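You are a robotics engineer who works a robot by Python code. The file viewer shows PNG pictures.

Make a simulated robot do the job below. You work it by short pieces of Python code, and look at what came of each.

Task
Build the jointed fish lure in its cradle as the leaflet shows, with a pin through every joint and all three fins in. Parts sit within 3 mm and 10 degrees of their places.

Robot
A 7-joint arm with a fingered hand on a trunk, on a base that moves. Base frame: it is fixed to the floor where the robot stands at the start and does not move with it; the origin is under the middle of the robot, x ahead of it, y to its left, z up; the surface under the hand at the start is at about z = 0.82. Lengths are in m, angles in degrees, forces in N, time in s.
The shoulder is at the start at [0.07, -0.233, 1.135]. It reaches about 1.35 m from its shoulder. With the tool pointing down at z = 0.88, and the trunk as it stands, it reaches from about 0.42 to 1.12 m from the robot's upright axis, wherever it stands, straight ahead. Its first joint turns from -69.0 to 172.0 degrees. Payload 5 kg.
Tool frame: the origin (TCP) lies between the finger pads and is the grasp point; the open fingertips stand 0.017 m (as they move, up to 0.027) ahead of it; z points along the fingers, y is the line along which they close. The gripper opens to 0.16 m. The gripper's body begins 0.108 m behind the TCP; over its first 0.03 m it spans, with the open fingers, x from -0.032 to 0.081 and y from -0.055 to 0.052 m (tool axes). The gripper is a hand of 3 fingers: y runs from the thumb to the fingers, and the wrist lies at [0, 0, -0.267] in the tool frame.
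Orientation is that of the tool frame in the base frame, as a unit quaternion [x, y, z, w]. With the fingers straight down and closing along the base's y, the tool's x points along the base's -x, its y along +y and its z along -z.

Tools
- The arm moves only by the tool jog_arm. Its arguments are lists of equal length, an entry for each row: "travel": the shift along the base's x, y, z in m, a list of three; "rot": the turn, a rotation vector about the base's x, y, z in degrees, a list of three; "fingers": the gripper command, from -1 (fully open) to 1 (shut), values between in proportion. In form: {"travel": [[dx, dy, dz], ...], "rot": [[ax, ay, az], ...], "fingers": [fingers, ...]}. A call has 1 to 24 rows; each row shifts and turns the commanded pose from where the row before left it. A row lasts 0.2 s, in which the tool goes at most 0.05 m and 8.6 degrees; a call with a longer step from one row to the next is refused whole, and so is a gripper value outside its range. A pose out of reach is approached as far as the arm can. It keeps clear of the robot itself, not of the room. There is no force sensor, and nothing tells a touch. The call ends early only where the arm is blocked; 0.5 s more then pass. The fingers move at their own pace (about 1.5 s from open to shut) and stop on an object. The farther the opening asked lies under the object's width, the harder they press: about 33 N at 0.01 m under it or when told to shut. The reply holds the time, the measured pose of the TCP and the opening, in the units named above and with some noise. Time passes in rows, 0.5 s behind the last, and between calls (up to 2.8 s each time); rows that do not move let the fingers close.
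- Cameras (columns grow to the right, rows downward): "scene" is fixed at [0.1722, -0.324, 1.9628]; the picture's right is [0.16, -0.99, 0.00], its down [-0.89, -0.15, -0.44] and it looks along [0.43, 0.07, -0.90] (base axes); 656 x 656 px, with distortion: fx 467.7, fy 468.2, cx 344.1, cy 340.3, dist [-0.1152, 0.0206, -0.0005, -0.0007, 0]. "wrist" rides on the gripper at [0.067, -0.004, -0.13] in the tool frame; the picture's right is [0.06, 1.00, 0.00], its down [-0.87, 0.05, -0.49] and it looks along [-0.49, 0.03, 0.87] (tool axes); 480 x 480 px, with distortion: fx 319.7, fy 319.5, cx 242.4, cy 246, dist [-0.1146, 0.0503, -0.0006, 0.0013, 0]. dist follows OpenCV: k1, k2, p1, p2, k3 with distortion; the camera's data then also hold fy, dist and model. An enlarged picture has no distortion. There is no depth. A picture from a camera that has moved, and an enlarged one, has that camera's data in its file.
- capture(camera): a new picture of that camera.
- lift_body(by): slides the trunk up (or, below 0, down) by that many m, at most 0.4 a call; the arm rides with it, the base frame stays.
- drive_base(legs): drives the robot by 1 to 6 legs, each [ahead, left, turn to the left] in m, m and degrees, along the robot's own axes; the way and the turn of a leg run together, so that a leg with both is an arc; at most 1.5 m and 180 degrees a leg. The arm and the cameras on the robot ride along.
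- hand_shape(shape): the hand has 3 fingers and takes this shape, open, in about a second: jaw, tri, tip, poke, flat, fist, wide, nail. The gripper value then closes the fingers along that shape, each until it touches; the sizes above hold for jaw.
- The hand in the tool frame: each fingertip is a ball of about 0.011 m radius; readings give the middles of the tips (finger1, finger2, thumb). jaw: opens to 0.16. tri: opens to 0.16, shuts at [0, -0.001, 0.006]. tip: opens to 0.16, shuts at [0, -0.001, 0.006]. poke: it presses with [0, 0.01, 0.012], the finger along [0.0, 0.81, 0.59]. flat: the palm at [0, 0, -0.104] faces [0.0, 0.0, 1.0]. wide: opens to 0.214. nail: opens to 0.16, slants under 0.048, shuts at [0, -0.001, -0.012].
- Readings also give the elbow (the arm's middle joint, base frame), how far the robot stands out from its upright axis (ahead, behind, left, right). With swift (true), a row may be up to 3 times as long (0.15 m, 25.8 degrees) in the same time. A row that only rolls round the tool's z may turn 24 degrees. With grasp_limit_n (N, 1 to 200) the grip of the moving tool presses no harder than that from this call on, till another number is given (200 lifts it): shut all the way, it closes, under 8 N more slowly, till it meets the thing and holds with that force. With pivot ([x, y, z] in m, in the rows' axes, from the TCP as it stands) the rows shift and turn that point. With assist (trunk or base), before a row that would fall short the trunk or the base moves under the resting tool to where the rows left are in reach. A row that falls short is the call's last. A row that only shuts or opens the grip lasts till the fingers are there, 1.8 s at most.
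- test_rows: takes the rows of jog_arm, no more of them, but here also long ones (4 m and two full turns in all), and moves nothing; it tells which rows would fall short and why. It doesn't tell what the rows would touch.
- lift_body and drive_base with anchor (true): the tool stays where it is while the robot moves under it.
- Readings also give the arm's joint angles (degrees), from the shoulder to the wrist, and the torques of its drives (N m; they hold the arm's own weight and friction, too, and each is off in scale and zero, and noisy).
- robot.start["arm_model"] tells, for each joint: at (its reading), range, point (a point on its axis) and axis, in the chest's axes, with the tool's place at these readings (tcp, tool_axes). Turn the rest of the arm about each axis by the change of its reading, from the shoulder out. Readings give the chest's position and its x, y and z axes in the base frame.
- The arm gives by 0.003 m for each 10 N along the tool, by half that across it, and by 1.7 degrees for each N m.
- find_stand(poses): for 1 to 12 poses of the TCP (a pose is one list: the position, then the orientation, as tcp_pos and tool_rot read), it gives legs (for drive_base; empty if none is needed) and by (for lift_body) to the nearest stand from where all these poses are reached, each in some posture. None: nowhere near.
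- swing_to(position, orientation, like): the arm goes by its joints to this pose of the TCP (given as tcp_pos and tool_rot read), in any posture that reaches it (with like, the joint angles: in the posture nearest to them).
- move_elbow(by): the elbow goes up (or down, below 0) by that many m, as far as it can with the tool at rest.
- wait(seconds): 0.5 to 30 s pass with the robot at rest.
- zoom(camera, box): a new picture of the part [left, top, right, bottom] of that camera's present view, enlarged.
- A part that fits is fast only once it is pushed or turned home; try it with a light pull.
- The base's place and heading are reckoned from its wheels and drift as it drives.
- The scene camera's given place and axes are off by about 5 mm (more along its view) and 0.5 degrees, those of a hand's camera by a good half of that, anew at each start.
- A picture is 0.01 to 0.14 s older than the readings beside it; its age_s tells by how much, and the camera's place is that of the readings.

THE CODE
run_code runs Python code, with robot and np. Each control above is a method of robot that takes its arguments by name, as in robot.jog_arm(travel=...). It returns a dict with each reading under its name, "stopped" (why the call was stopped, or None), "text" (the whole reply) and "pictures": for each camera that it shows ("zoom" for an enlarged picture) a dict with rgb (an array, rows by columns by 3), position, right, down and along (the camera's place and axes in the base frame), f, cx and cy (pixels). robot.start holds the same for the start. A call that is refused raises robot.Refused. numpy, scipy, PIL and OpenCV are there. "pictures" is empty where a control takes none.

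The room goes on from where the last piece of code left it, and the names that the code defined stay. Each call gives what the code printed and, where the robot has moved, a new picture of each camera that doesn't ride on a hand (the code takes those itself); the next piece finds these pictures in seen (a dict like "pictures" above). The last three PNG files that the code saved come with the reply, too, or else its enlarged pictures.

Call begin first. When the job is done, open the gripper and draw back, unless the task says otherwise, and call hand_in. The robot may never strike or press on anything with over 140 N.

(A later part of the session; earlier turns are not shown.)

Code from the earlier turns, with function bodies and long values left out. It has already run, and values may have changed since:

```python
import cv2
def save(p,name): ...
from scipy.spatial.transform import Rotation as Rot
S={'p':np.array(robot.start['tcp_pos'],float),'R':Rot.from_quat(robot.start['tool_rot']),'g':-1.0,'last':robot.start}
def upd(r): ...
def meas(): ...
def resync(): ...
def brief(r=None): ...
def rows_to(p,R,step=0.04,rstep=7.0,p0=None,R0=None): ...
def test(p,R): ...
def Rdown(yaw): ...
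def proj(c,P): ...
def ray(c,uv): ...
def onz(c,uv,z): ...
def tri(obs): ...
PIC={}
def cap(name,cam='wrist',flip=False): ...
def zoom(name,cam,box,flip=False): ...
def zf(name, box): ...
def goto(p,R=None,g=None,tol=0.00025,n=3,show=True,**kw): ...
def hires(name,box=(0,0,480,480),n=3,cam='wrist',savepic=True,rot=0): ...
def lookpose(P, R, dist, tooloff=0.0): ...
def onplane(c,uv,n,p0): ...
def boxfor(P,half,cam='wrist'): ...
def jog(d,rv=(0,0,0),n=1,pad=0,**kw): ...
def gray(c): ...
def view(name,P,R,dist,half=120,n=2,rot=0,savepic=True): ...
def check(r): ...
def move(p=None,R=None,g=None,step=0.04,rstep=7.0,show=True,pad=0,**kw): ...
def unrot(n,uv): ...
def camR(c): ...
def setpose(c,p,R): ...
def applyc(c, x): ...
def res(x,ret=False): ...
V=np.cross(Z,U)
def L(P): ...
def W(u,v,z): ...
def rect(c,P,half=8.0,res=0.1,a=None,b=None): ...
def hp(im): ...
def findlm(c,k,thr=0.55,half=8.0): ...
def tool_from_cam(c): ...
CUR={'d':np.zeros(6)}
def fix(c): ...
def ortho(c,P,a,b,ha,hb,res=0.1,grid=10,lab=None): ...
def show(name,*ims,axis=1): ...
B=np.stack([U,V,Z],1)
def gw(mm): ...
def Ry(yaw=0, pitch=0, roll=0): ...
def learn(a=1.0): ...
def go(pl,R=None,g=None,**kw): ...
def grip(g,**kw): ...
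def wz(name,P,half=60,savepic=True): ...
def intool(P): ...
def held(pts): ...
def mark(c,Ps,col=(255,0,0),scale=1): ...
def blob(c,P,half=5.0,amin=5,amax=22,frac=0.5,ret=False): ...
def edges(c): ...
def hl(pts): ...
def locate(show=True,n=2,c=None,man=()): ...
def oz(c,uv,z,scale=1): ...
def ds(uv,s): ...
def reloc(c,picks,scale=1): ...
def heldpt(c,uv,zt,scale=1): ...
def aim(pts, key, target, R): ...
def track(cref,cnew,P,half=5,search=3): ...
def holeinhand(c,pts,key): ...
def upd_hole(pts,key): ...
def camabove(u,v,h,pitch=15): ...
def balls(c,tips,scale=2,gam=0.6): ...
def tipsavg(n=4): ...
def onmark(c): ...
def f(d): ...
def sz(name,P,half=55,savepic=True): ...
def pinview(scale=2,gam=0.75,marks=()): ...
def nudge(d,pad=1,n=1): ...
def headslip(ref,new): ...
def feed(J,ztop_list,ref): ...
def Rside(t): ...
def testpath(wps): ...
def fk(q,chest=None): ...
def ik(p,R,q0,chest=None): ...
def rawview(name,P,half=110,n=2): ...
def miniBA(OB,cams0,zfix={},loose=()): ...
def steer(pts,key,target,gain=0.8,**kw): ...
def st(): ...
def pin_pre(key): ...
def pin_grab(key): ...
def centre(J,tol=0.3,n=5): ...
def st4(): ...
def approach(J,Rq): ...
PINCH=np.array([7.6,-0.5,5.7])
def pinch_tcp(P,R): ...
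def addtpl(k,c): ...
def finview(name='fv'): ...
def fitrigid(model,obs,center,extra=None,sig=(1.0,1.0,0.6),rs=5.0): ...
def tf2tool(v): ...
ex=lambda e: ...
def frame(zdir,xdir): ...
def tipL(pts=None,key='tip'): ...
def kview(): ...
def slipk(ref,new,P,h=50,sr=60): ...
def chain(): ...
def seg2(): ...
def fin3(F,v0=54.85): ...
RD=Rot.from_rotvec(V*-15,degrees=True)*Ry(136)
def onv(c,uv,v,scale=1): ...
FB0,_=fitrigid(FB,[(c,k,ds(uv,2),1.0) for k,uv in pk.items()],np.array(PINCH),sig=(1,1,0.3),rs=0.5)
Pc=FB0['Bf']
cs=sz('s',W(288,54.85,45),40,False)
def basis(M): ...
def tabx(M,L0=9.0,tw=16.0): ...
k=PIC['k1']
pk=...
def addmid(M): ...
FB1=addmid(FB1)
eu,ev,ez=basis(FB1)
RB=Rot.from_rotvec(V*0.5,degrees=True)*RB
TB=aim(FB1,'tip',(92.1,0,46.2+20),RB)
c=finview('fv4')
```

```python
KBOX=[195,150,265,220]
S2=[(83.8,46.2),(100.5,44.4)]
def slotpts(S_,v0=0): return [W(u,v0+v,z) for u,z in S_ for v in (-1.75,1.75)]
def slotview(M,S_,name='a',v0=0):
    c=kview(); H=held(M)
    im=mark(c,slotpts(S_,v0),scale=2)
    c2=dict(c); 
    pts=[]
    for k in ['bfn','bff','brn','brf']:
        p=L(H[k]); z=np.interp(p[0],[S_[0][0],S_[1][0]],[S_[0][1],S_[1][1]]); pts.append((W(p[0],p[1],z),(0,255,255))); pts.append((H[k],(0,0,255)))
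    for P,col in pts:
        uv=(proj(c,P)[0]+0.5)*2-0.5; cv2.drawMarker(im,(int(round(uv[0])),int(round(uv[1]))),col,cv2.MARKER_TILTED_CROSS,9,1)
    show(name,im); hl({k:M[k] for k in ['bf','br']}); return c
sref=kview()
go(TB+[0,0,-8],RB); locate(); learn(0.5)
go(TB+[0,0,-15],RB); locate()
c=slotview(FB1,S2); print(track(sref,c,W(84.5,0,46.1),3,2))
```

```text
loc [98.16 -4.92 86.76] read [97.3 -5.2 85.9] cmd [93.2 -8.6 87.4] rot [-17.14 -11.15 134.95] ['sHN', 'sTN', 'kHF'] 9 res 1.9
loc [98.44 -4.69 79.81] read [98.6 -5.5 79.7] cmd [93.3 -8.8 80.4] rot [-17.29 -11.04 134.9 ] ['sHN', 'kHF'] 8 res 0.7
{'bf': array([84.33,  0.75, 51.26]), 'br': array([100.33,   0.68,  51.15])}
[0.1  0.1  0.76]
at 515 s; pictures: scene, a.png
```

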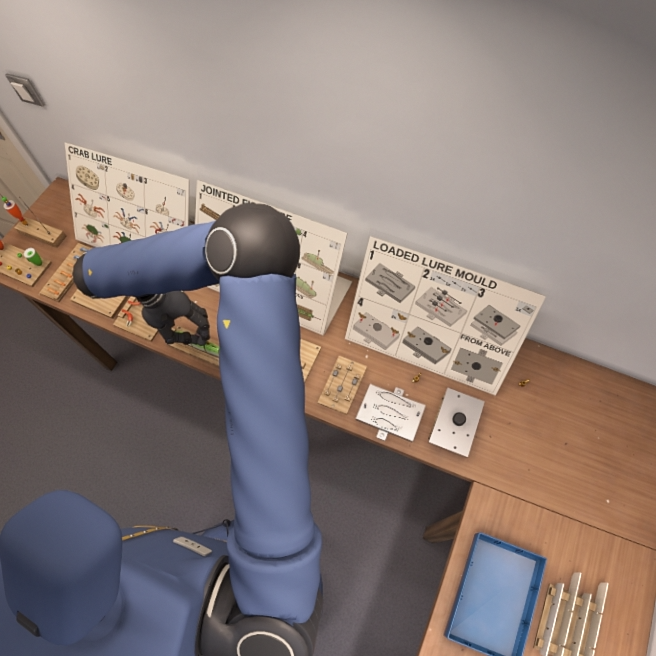

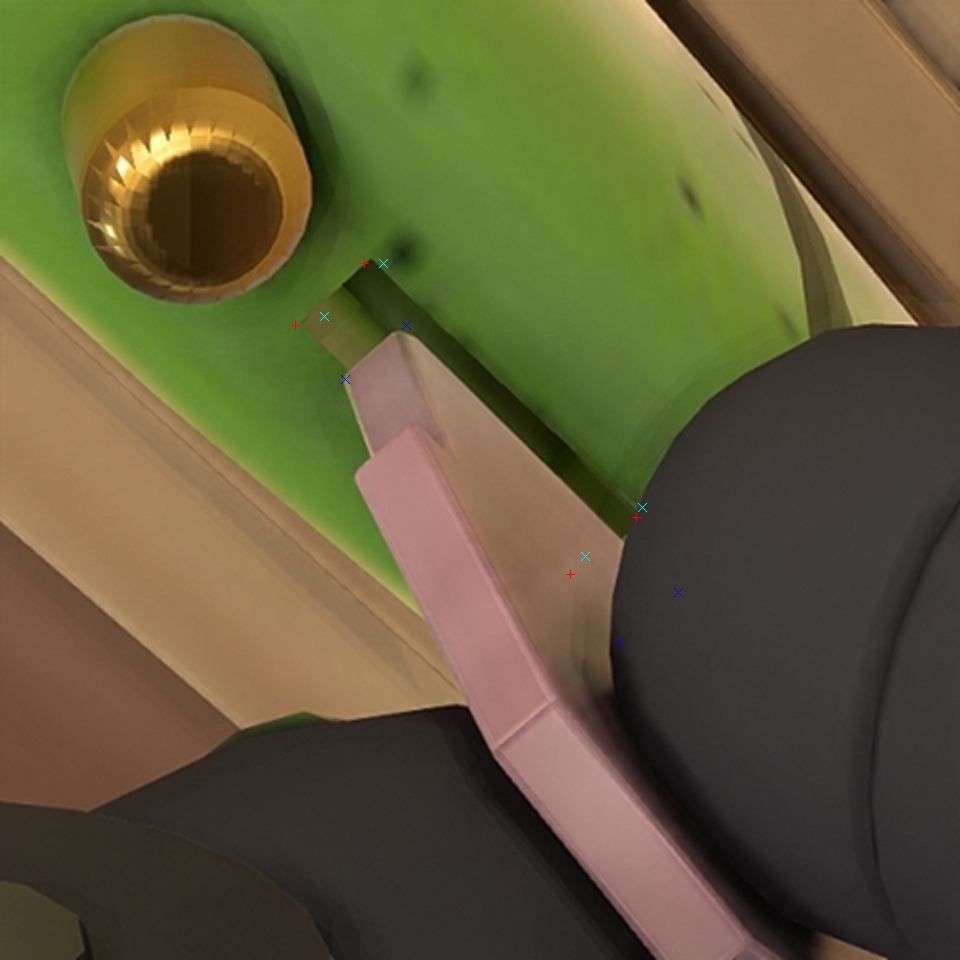

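```python
print(oz(c,(301,322),46.2,2),oz(c,(370,258),46.2,2),oz(c,(637,510),44.4,2))
sref=c; kref=c
nudge([0,-0.4,-3],n=2); locate()
c=slotview(FB1,S2); print(track(sref,c,W(83.5,1.0,46.1),2,2))
```

```text
[83.87 -1.51 46.2 ] [83.82  2.04 46.2 ] [100.3    1.98  44.4 ]
loc [98.58 -5.11 77.41] read [97.8 -7.  75.9] cmd [93.3 -9.2 77.4] rot [-17.16 -10.97 134.93] ['sHN', 'kHF'] 8 res 0.7
{'bf': array([84.41,  0.32, 48.88]), 'br': array([100.41,   0.26,  48.75])}
[0.2  0.1  0.92]
at 515 s; pictures: scene, a.png
```

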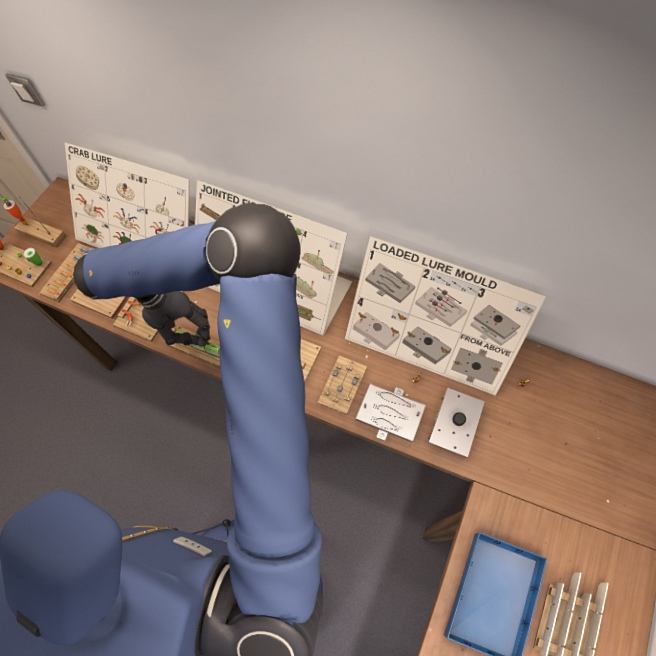

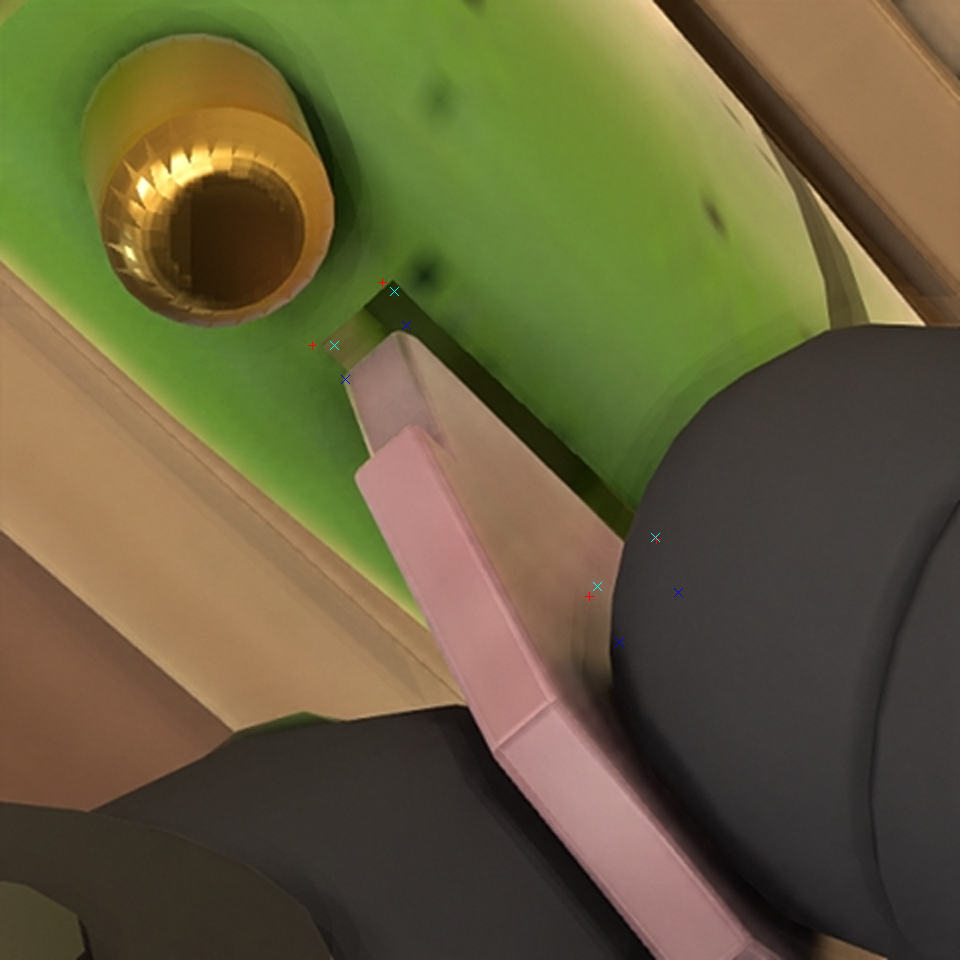

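```python
Pa=FB1['Af']; Pd=FB1['Bf']
nudge([0,0,-2],n=2); locate()
c=slotview(FB1,S2,'a'); print(track(sref,c,W(82.5,3.0,45.9),1.5,2), slipk(kref,c,Pa,h=25,sr=30))
nudge([0,0,-1.5],n=2); locate()
c=slotview(FB1,S2,'b'); print(track(sref,c,W(82.5,3.0,45.9),1.5,2), slipk(kref,c,Pa,h=25,sr=30))
```

```text
loc [98.53 -5.85 74.56] read [98.2 -6.4 74. ] cmd [93.3 -9.2 75.4] rot [-17.12 -11.16 134.94] ['sHN', 'kHF'] 8 res 1.0
{'bf': array([84.37, -0.36, 46.04]), 'br': array([100.37,  -0.41,  45.91])}
[-0.1  -0.2   0.98] [-0.07  0.13  0.91]
loc [98.62 -6.02 73.98] read [97.6 -6.8 73.2] cmd [93.3 -9.2 73.9] rot [-17.1  -11.16 134.93] ['sHN', 'kHF'] 8 res 0.7
{'bf': array([84.45, -0.52, 45.47]), 'br': array([100.45,  -0.57,  45.33])}
[-1.   -0.4   0.87] [0.13 0.34 0.92]
at 517 s; pictures: scene, a.png, b.png
```

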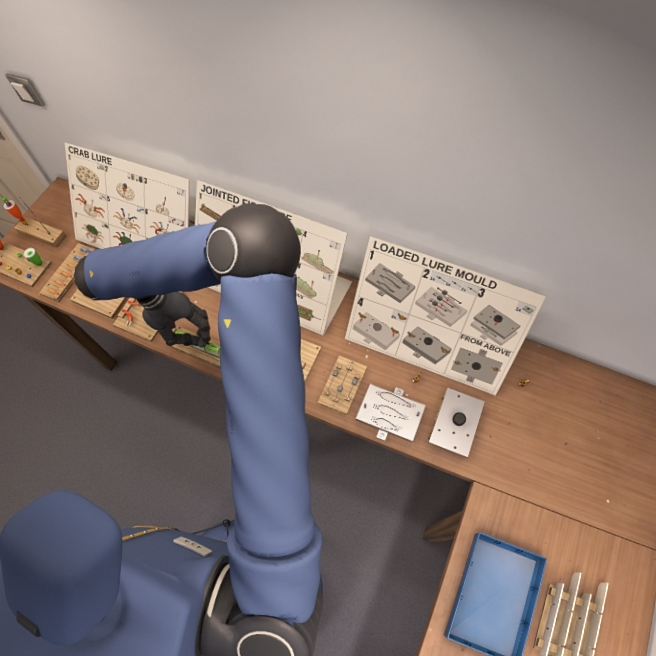

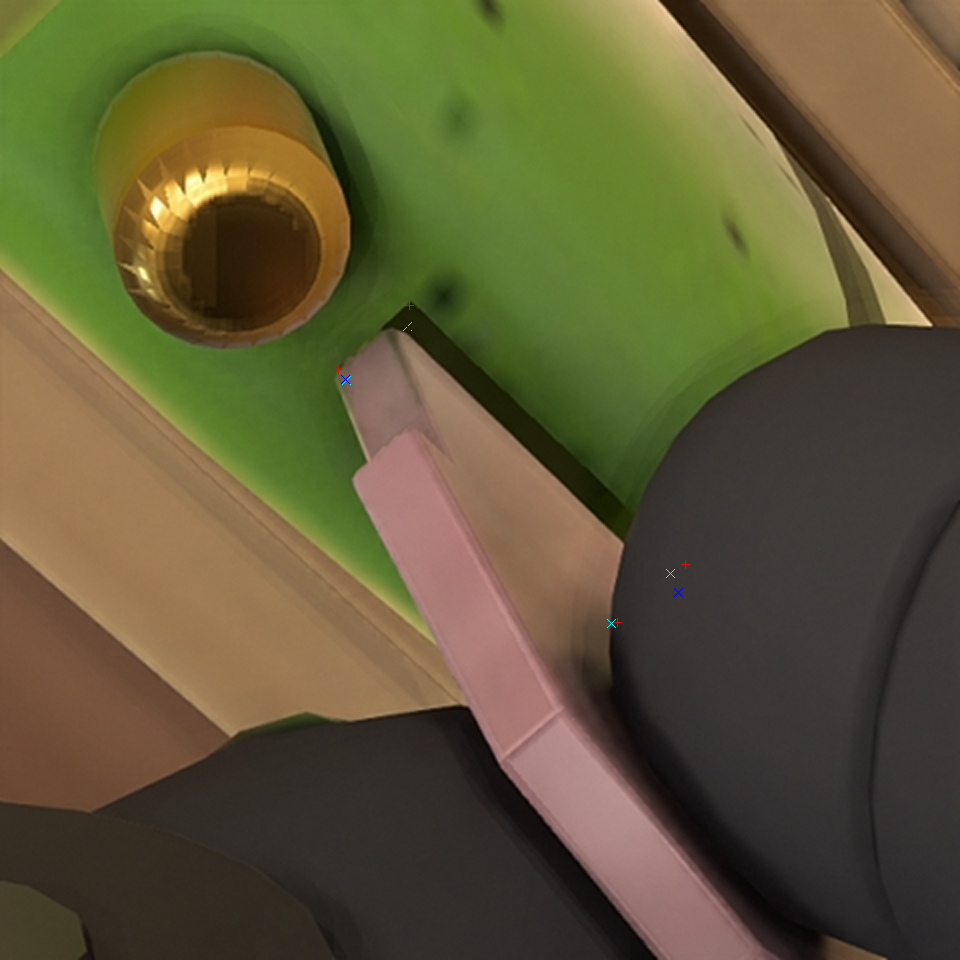

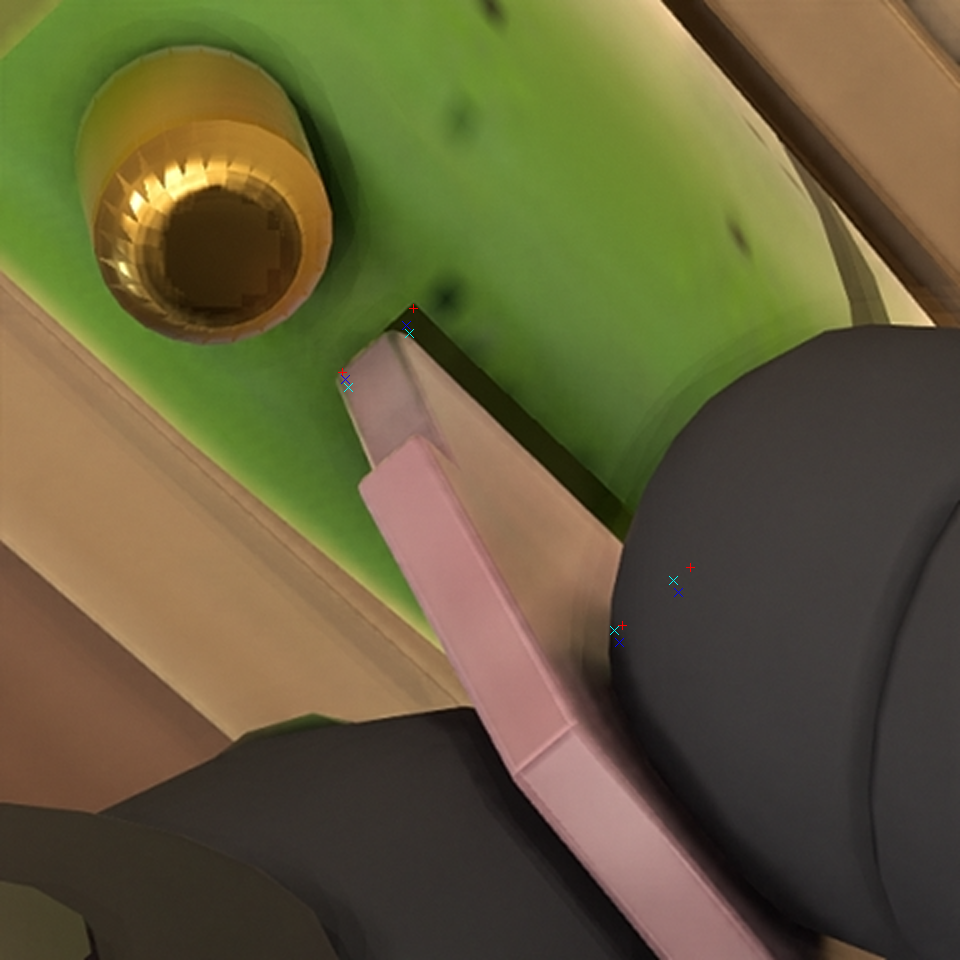

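```python
nudge([0,0,4],n=2); locate()
c=slotview(FB1,S2,'a')
k=fix(robot.zoom(camera='wrist',box=[205,165,275,235])['pictures']['zoom']); PIC['k2']=k
show('b',mark(k,list(held(FB1).values()),scale=2))
```

```text
loc [98.28 -6.38 77.62] read [98.6 -7.1 77.6] cmd [93.3 -9.2 77.9] rot [-17.23 -11.1  134.97] ['sHN', 'kHF'] 8 res 0.8
{'bf': array([84.14, -0.94, 49.08]), 'br': array([100.14,  -0.98,  48.97])}
at 517 s; pictures: scene, a.png, b.png
```

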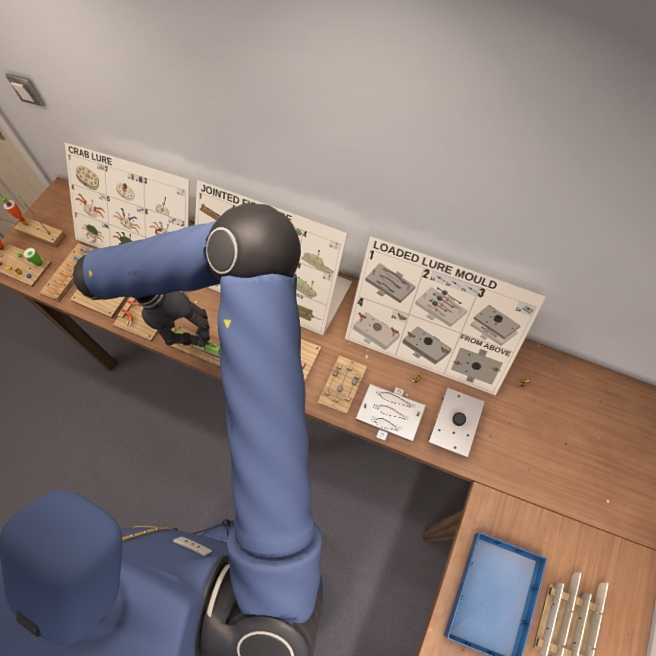

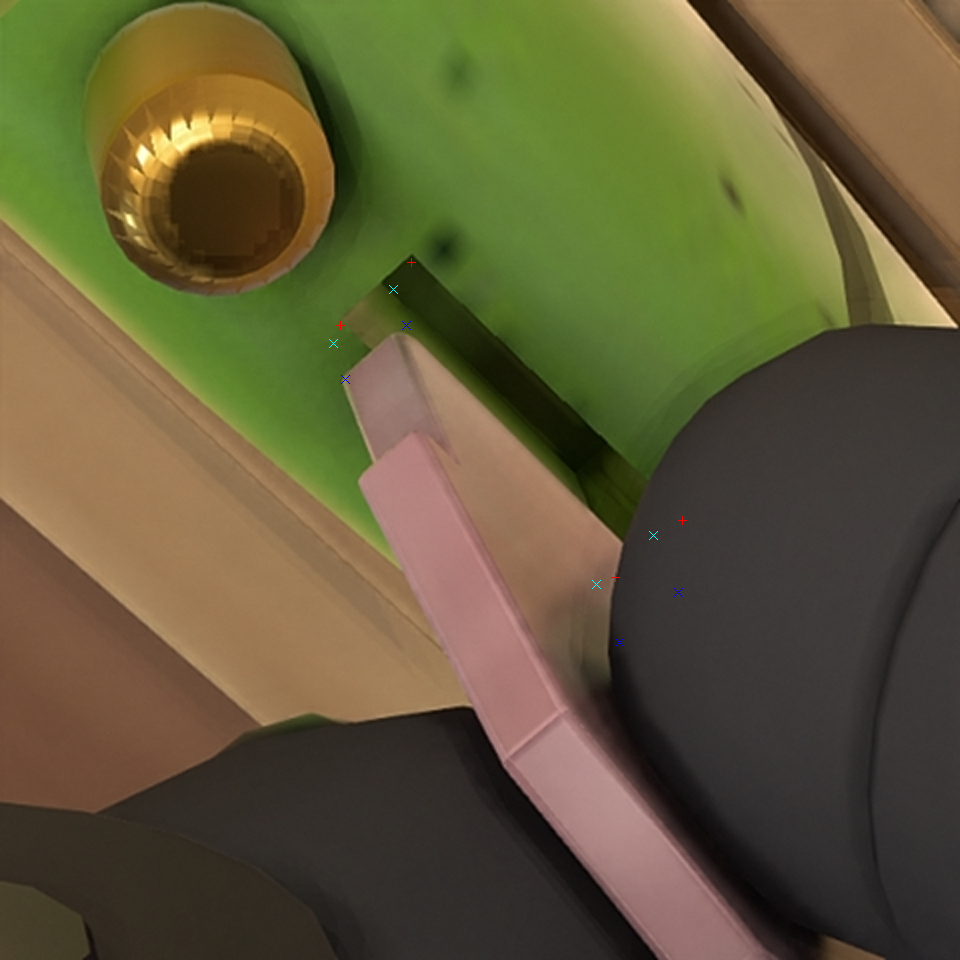

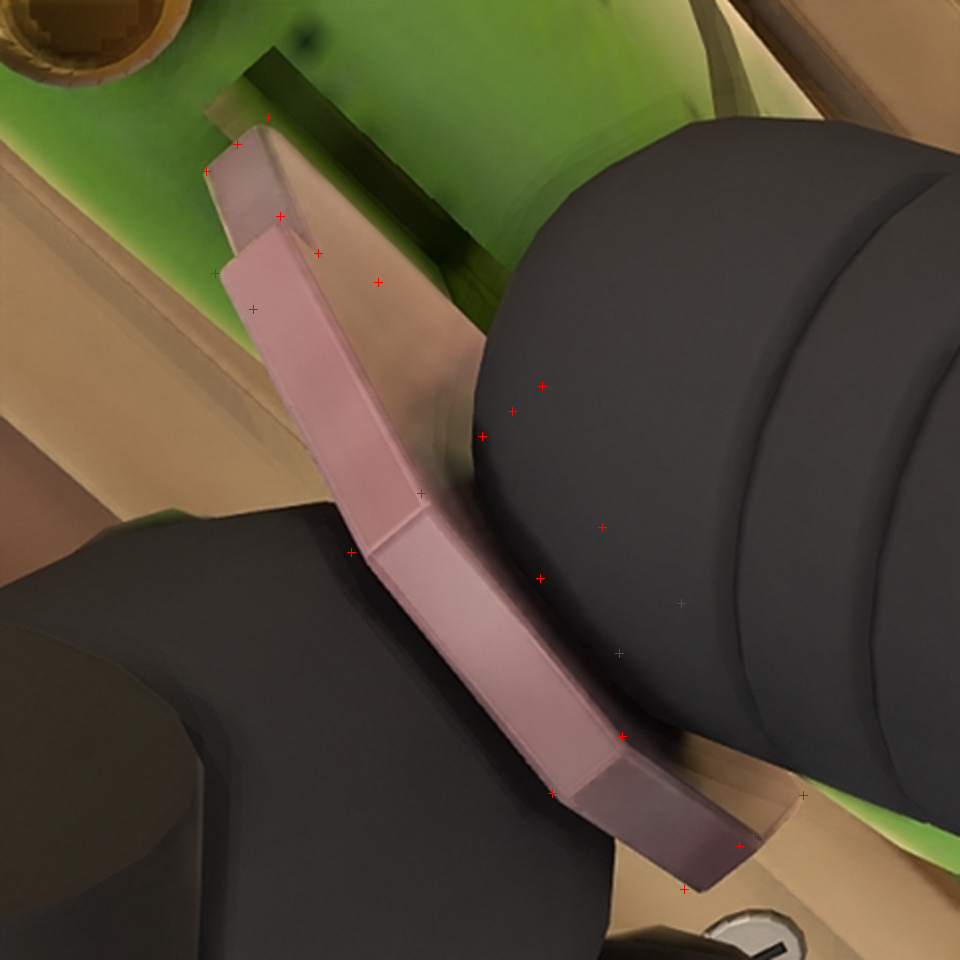

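```python
k=PIC['k2']
pk2=dict(An=(219,274),Af=(280,221),Bn=(368,556),Bf=(429,504),Cn=(565,803),Cf=(626,748),Dn=(701,893),Df=(763,843),Ef=(804,794),tff=(320,254),bfn=(204,173),bff=(264,122))
H=held(FB1)
obs=[(k,kk,proj(k,H[kk])[0]+(np.array(pk2[kk])-np.array(pk[kk]))/2,1.0) for kk in pk2]
FB2,_=fitrigid(FB1,obs,np.array(PINCH),sig=(0.3,0.3,0.3),rs=3)
eu,ev,ez=basis(FB2); print([ (CUR['R'].apply(e)@B).round(3) for e in (eu,ev,ez)]); hl({kk:FB2[kk] for kk in ['bf','br']})
RB2=Rot.from_rotvec(V*0.3,degrees=True)*Rot.from_matrix(B)*frame(ez,eu).inv()
print(((RB2*CUR['R'].inv()).as_rotvec(degrees=True)@B).round(2))
```

```text
x [-0.18  0.26 -0.    1.06  0.71  0.04] res [-0.   0.7  0.   0.6  0.4 -0.2 -0.1  0.3 -0.  -1.1 -0.6 -0.1  0.4 -0.5 -0.7  0.4  0.8  1.1  0.4  0.3 -0.7 -0.8 -0.2 -0.9]
[array([ 1.   , -0.004, -0.029]), array([ 0.004,  1.   , -0.003]), array([0.029, 0.003, 1.   ])]
{'bf': array([83.97, -0.96, 49.4 ]), 'br': array([99.96, -1.03, 48.94])}
[ 0.16 -1.35  0.23]
at 517 s; pictures: none, as the robot has not moved
```

```python
dR=RB2*CUR['R'].inv()
tipw=held(FB2)['tip']; arm=CUR['p']-tipw
jog(dR.apply(arm)-arm,dR.as_rotvec(degrees=True),n=1,pad=1)
SC2=np.array([92.15,0.26])   # slot middle in the frame of sref
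def err(M,SC,sref,Pt,half=1.5):
    locate(show=False); c=kview(); t=track(sref,c,Pt,half,2); H={k:L(v) for k,v in held(M).items()}
    e=np.array([H['tip'][0]-SC[0]-t[0],H['bf'][1]-SC[1]-t[1],H['br'][1]-SC[1]-t[1],H['bf'][2],H['br'][2]])
    print('e u,vf,vr,zf,zr',e.round(2),'trk',t,'cmd',L(S['p']).round(2)); return e,c
Pt=W(83.3,3.4,45.8)
e,c=err(FB2,SC2,sref,Pt)
for i in range(3):
    nudge([-0.6*e[0],-0.6*e[1],0],pad=2); e,c=err(FB2,SC2,sref,Pt)
    if max(abs(e[0]),abs(e[1]))<0.15: break
c=slotview(FB2,S2,'a')
```

```text
e u,vf,vr,zf,zr [-0.34 -0.7  -0.62 48.9  48.72] trk [-0.2  -0.1   0.97] cmd [92.63 -9.24 78.06]
e u,vf,vr,zf,zr [-0.34 -0.81 -0.73 48.82 48.65] trk [-0.2  -0.1   0.98] cmd [92.83 -8.82 78.06]
e u,vf,vr,zf,zr [-0.26  0.37  0.43 49.16 48.96] trk [ 0.2  -0.    0.96] cmd [93.04 -8.34 78.06]
e u,vf,vr,zf,zr [-0.18  0.35  0.42 49.08 48.89] trk [ 0.1  -0.    0.96] cmd [93.19 -8.56 78.06]
{'bf': array([84.07,  0.61, 49.08]), 'br': array([100.07,   0.68,  48.89])}
at 520 s; pictures: scene, a.png
```

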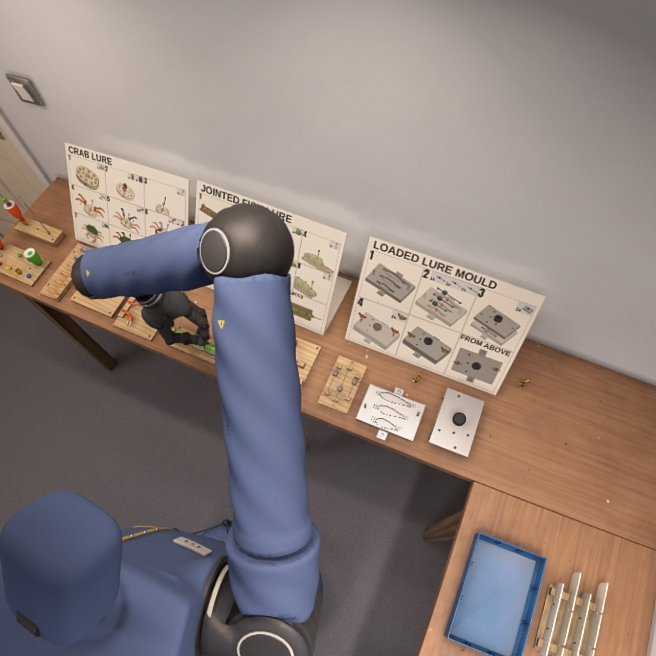

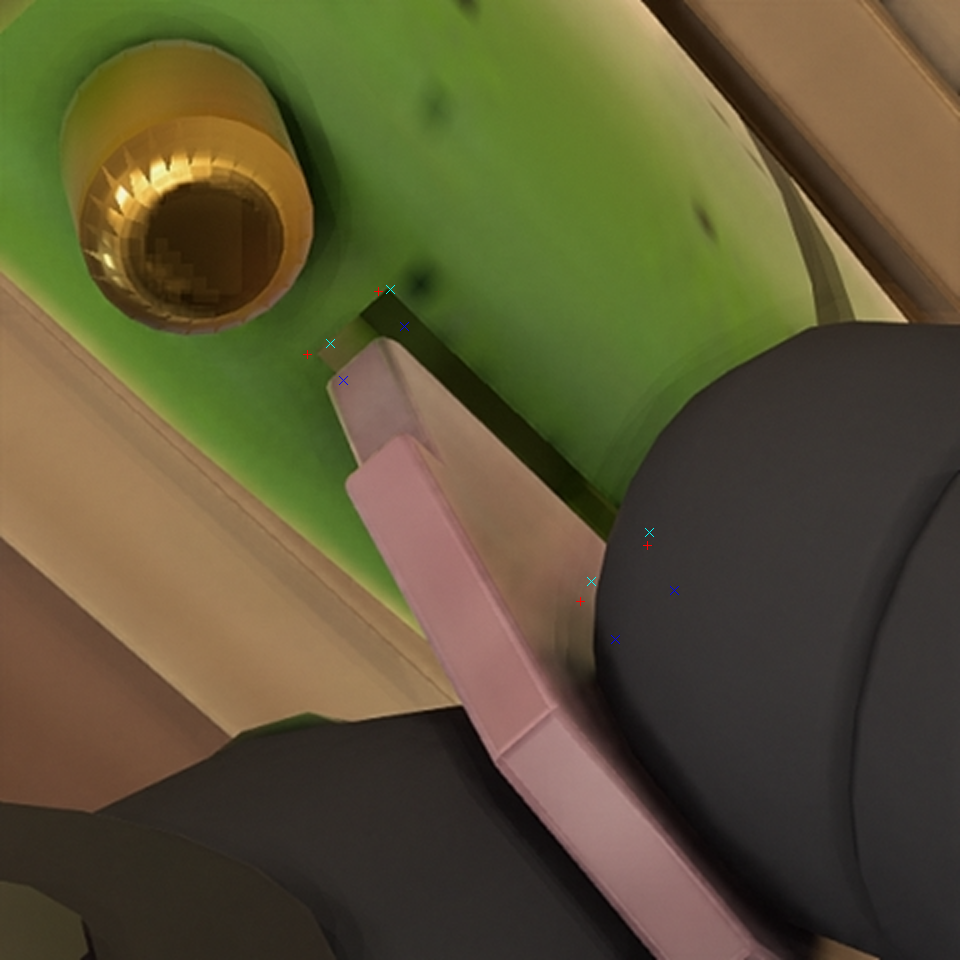

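```python
k0=c
for i in range(3):
    r=robot.wait(seconds=1.0); locate(); c=kview(); print(np.round(np.array(r['fingertips'])*1e3,1).tolist(),slipk(k0,c,Pa,h=25,sr=30))
k=fix(robot.zoom(camera='wrist',box=[205,165,275,235])['pictures']['zoom']); PIC['k3']=k
show('b',mark(k,list(held(FB2).values()),scale=2))
```

```text
loc [97.95 -4.6  77.57] read [97.5 -6.  76.4] cmd [93.2 -8.6 78.1] rot [-18.45 -11.42 135.34] ['sHN', 'kHF'] 8 res 0.6
[[15.3, 7.6, 6.0], [-14.7, 5.3, 6.2], [-0.1, -9.4, 4.0]] [0. 0. 1.]
loc [97.96 -4.59 77.57] read [97.5 -6.  76.4] cmd [93.2 -8.6 78.1] rot [-18.45 -11.42 135.34] ['sHN', 'kHF'] 8 res 0.6
[[15.3, 7.6, 6.0], [-14.7, 5.3, 6.2], [-0.1, -9.4, 4.0]] [0. 0. 1.]
loc [97.96 -4.59 77.58] read [97.5 -6.  76.4] cmd [93.2 -8.6 78.1] rot [-18.45 -11.42 135.35] ['sHN', 'kHF'] 8 res 0.6
[[15.3, 7.6, 6.0], [-14.7, 5.3, 6.2], [-0.1, -9.4, 4.0]] [0. 0. 1.]
at 523 s; pictures: scene, b.png
```

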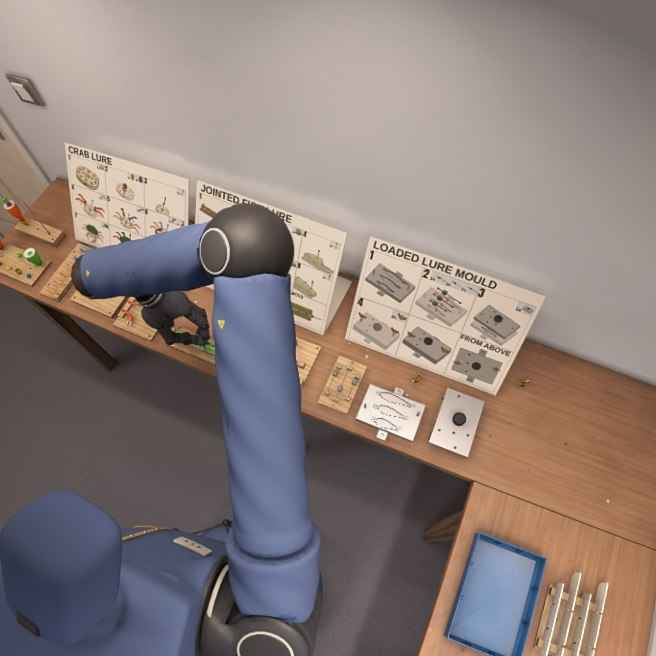

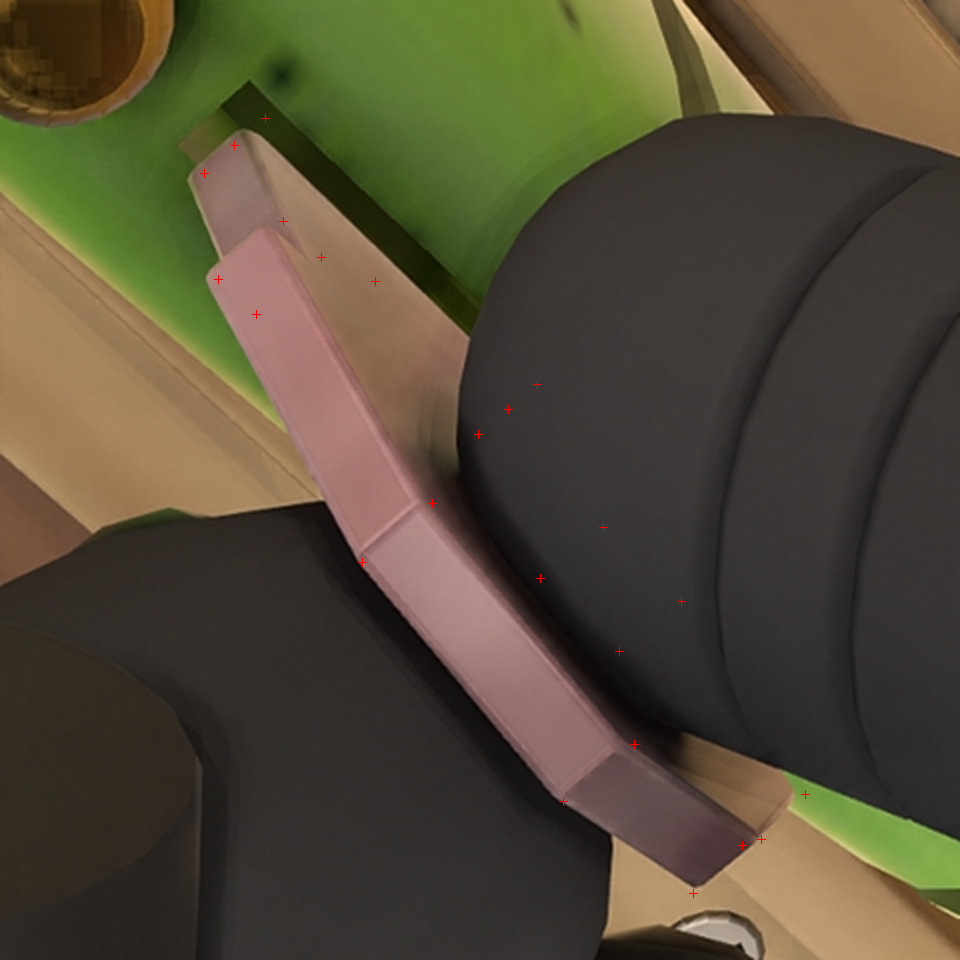

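```python
def refit(k,pkn):
    H=held(FB1)
    obs=[(k,kk,proj(k,H[kk])[0]+(np.array(pkn[kk])-np.array(pk[kk]))/2,1.0) for kk in pkn]
    M,_=fitrigid(FB1,obs,np.array(PINCH),sig=(0.4,0.4,0.3),rs=3)
    print([ (CUR['R'].apply(e)@B).round(3) for e in basis(M)]); hl({kk:M[kk] for kk in ['bf','br']}); return M
pk3=dict(An=(205,278),Af=(266,225),Bn=(359,555),Bf=(420,502),Cn=(559,800),Cf=(620,745),Dn=(696,890),Df=(758,838),Ef=(795,794),tff=(307,259),bfn=(187,179),bff=(247,127))
FB3=refit(PIC['k3'],pk3)
e,c=err(FB3,SC2,sref,Pt); kref=c
c=slotview(FB3,S2,'a')
```

```text
x [-0.17 -0.03 -0.01  1.75  0.14 -0.41] res [ 0.2  0.8 -0.1  0.3  0.8  0.   0.   0.5  0.3 -1.  -0.6 -0.5  0.2 -0.3 -1.2  1.1  1.1  0.4 -0.1 -0.6 -0.4 -0.4 -0.2 -0.4]
[array([ 1.   ,  0.007, -0.013]), array([-0.007,  1.   , -0.023]), array([0.013, 0.023, 1.   ])]
{'bf': array([83.86,  0.01, 49.04]), 'br': array([99.86,  0.13, 48.83])}
e u,vf,vr,zf,zr [-0.39 -0.25 -0.13 49.04 48.83] trk [ 0.1  -0.    0.96] cmd [93.19 -8.56 78.06]
{'bf': array([83.87,  0.01, 49.04]), 'br': array([99.86,  0.13, 48.83])}
at 523 s; pictures: a.png
```

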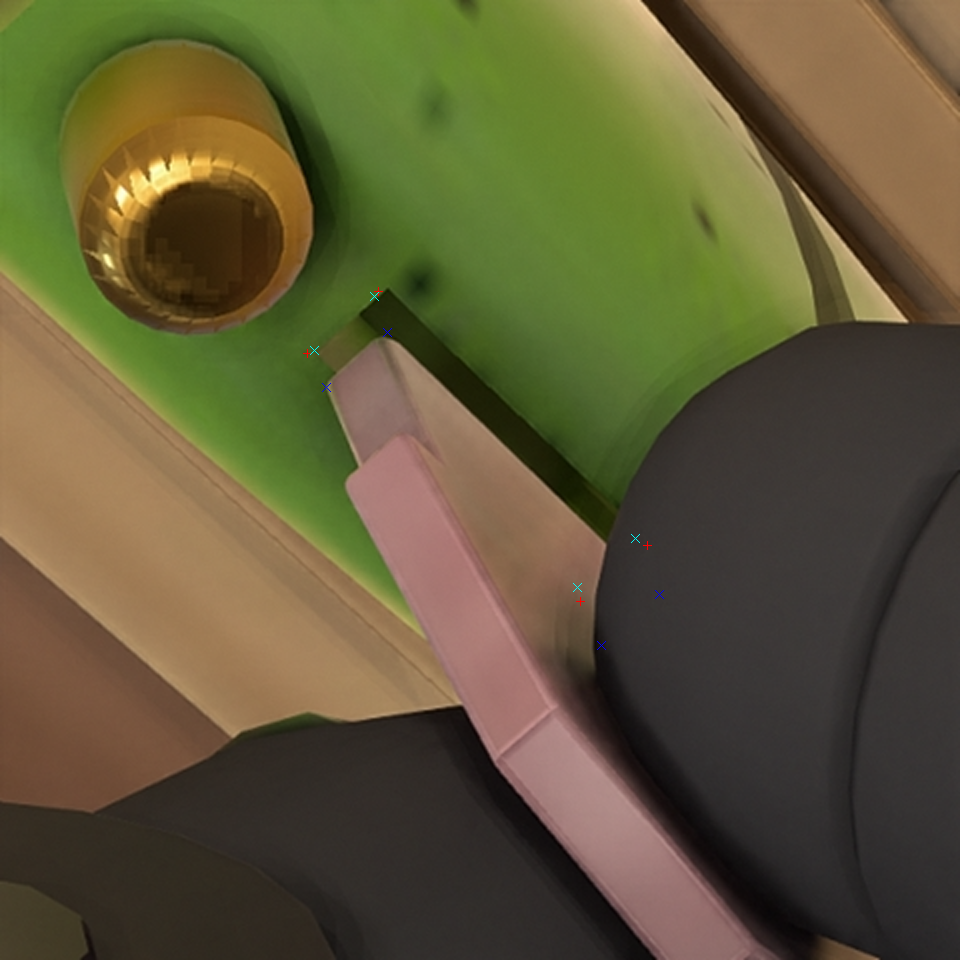

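```python
nudge([0.45,0.2,-1.2],pad=2); e,c=err(FB3,SC2,sref,Pt); print(slipk(kref,c,Pa,h=25,sr=30))
nudge([-0.5*e[0],-0.5*e[1],-1.0],pad=2); e,c=err(FB3,SC2,sref,Pt); print(slipk(kref,c,Pa,h=25,sr=30))
c=slotview(FB3,S2,'a')
```

```text
e u,vf,vr,zf,zr [ 0.57 -0.18 -0.06 47.61 47.41] trk [-0.1  -0.1   0.98] cmd [93.64 -8.36 76.86]
[0.   0.   0.99]
e u,vf,vr,zf,zr [ 0.5  -0.34 -0.22 46.47 46.3 ] trk [-0.2  -0.1   0.97] cmd [93.35 -8.27 75.86]
[0.   0.07 0.97]
{'bf': array([84.45, -0.18, 46.47]), 'br': array([100.45,  -0.06,  46.3 ])}
at 525 s; pictures: scene, a.png
```

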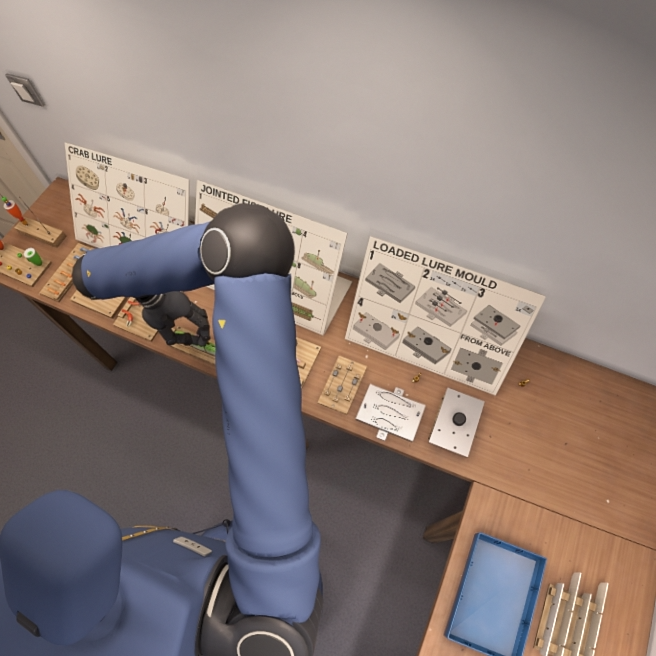

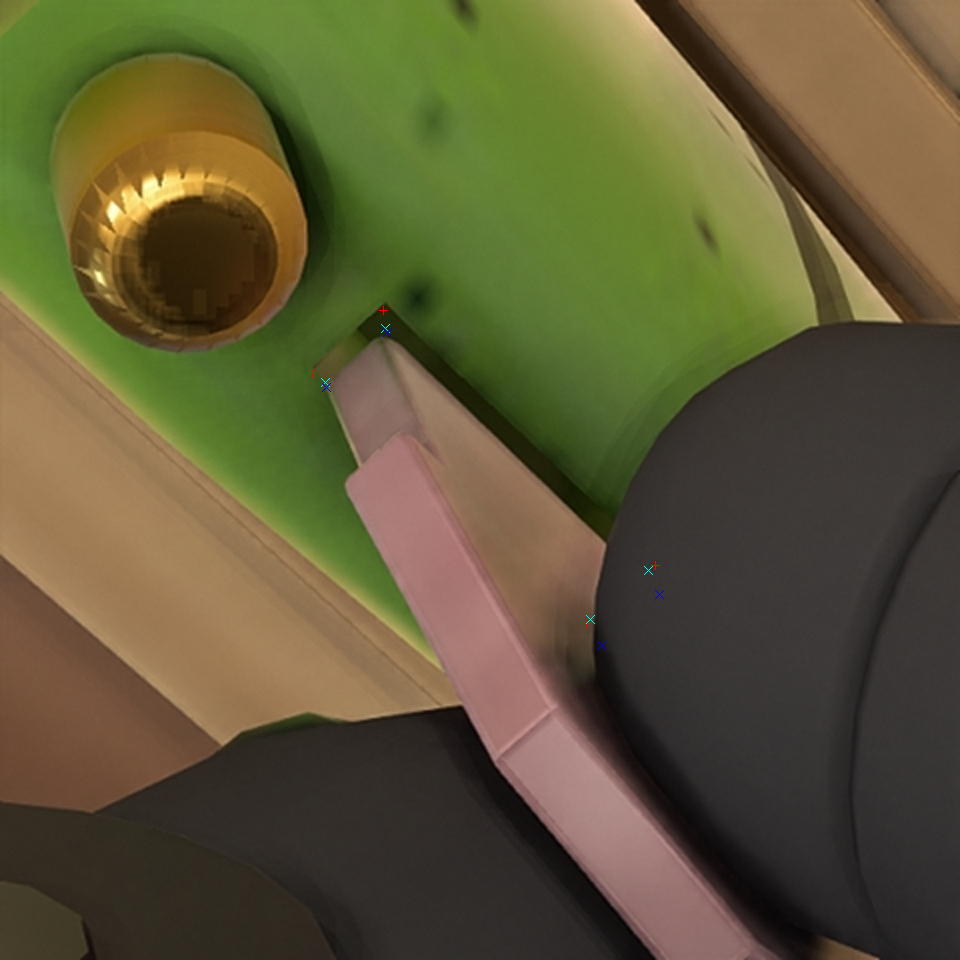

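```python
nudge([-0.15,0.35,0],pad=2); e,c=err(FB3,SC2,sref,Pt); print(slipk(kref,c,Pa,h=25,sr=30))
if abs(e[1])<0.22:
    nudge([-0.4*e[0],-0.4*e[1],-1.0],pad=2); e,c=err(FB3,SC2,sref,Pt); print(slipk(kref,c,Pa,h=25,sr=30))
c=slotview(FB3,S2,'a')
```

```text
e u,vf,vr,zf,zr [-0.22  0.47  0.59 47.11 46.93] trk [0.1 0.1 0.8] cmd [93.2  -7.92 75.86]
[-0.07  0.    0.96]
{'bf': array([84.03,  0.83, 47.11]), 'br': array([100.03,   0.95,  46.93])}
at 525 s; pictures: scene, a.png
```

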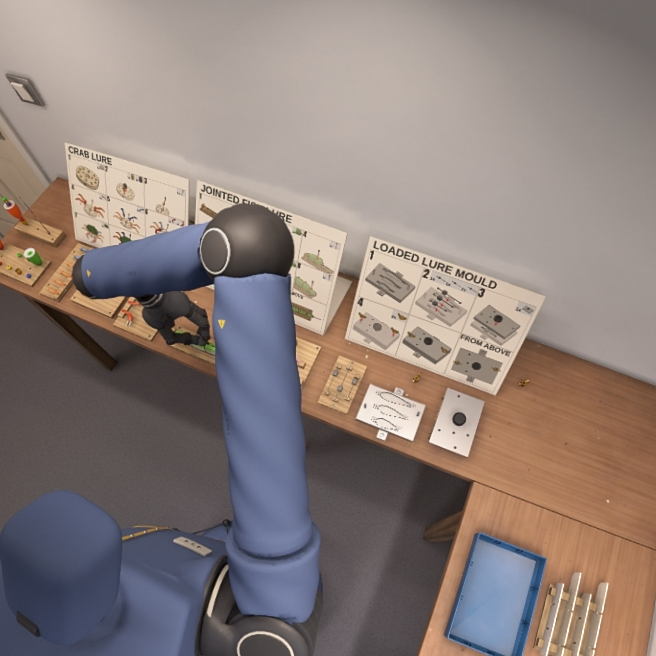

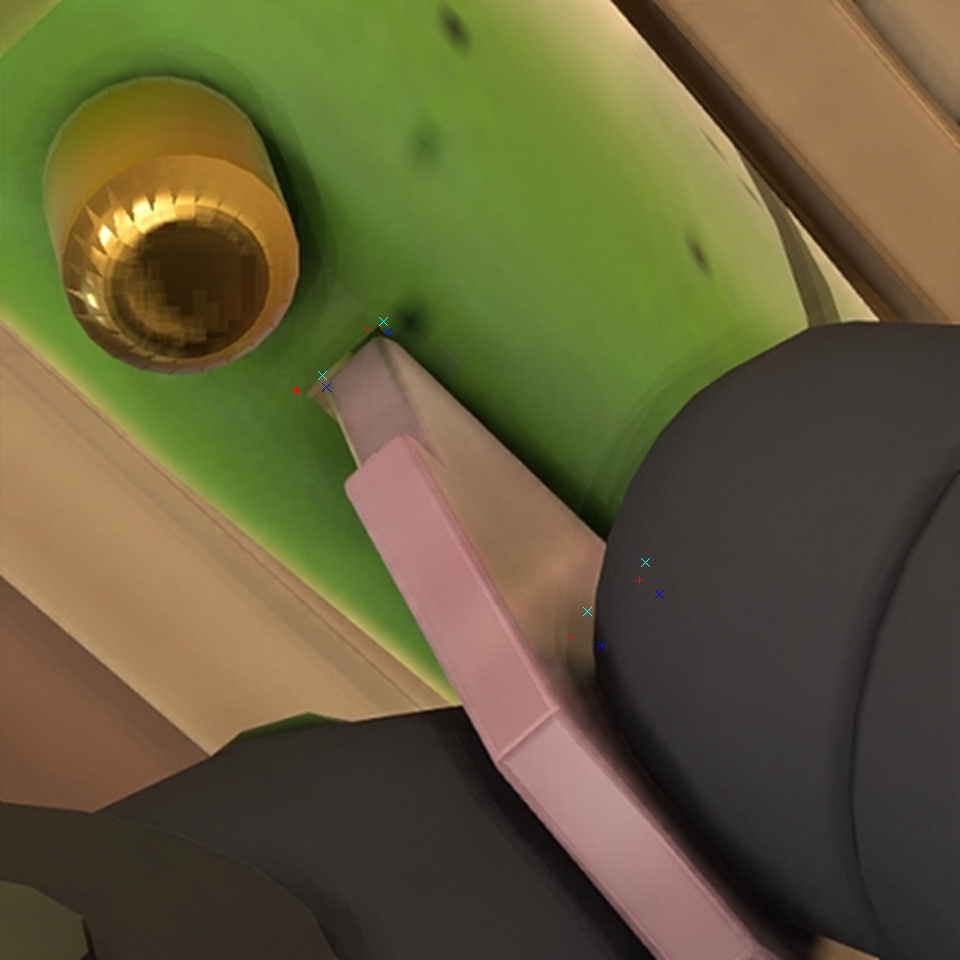

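```python
nudge([0.1,-0.12,-1.0],pad=2); e,c=err(FB3,SC2,sref,Pt); print(slipk(kref,c,Pa,h=25,sr=30))
c=slotview(FB3,S2,'a')
```

```text
e u,vf,vr,zf,zr [-0.08  0.55  0.66 45.67 45.48] trk [-0.1  -0.5   0.63] cmd [93.3  -8.04 74.86]
[0.2  0.   0.94]
{'bf': array([83.97,  0.31, 45.67]), 'br': array([99.97,  0.42, 45.48])}
at 526 s; pictures: scene, a.png
```

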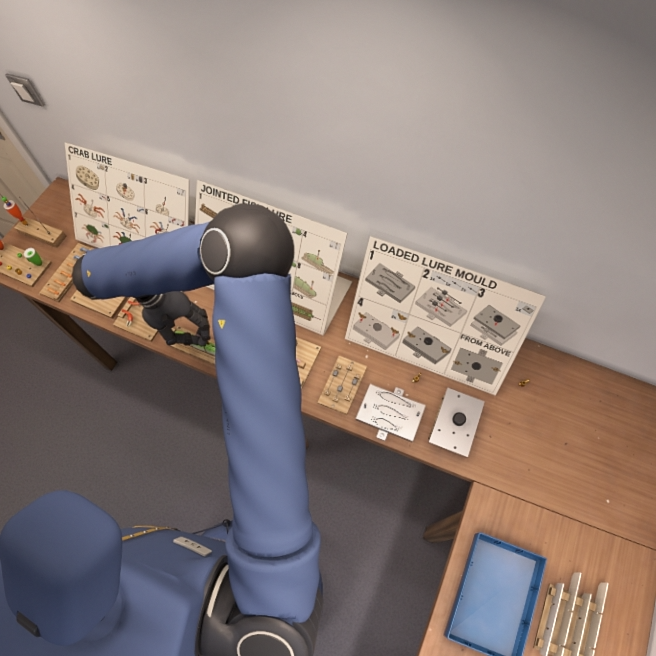

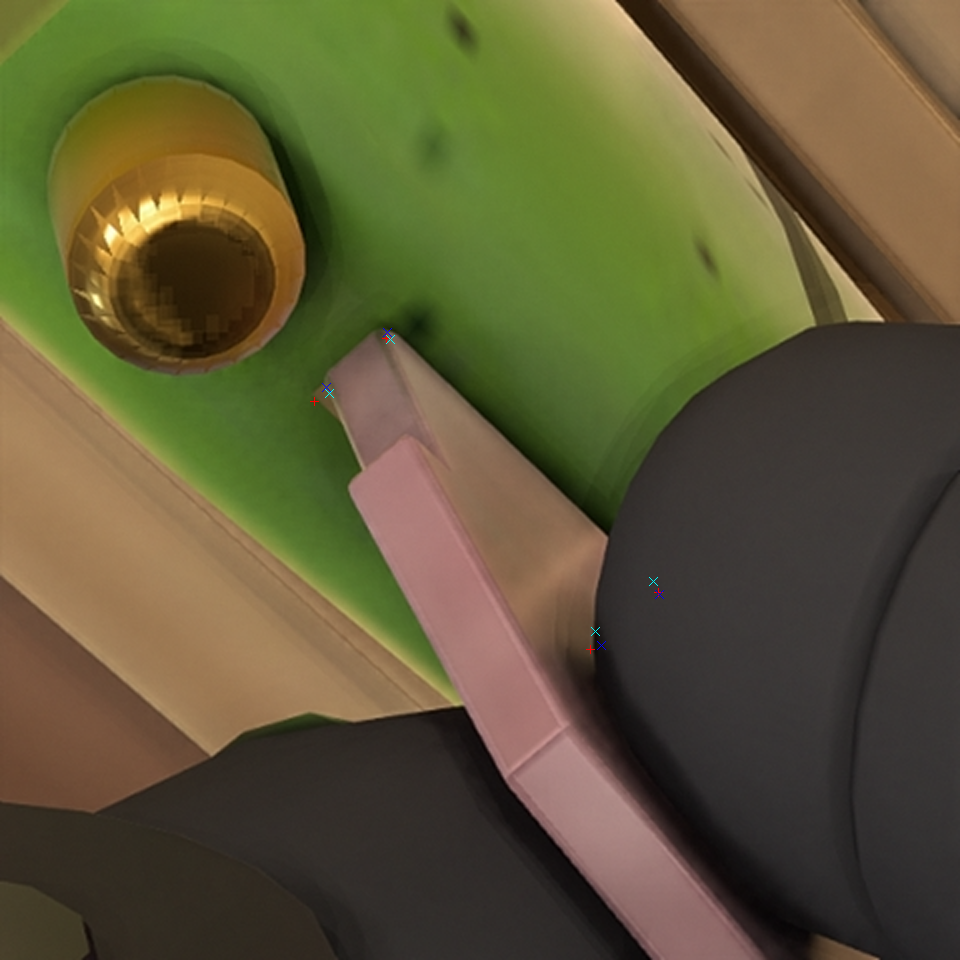

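```python
nudge([0.4,-0.3,0],pad=2); e,c=err(FB3,SC2,sref,Pt); print(slipk(kref,c,Pa,h=25,sr=30))
c=slotview(FB3,S2,'a')
```

```text
e u,vf,vr,zf,zr [-0.1   0.56  0.68 45.65 45.46] trk [-0.1  -0.5   0.63] cmd [93.7  -8.34 74.86]
[0.13 0.   0.94]
{'bf': array([83.95,  0.32, 45.65]), 'br': array([99.95,  0.44, 45.46])}
at 527 s; pictures: scene, a.png
```

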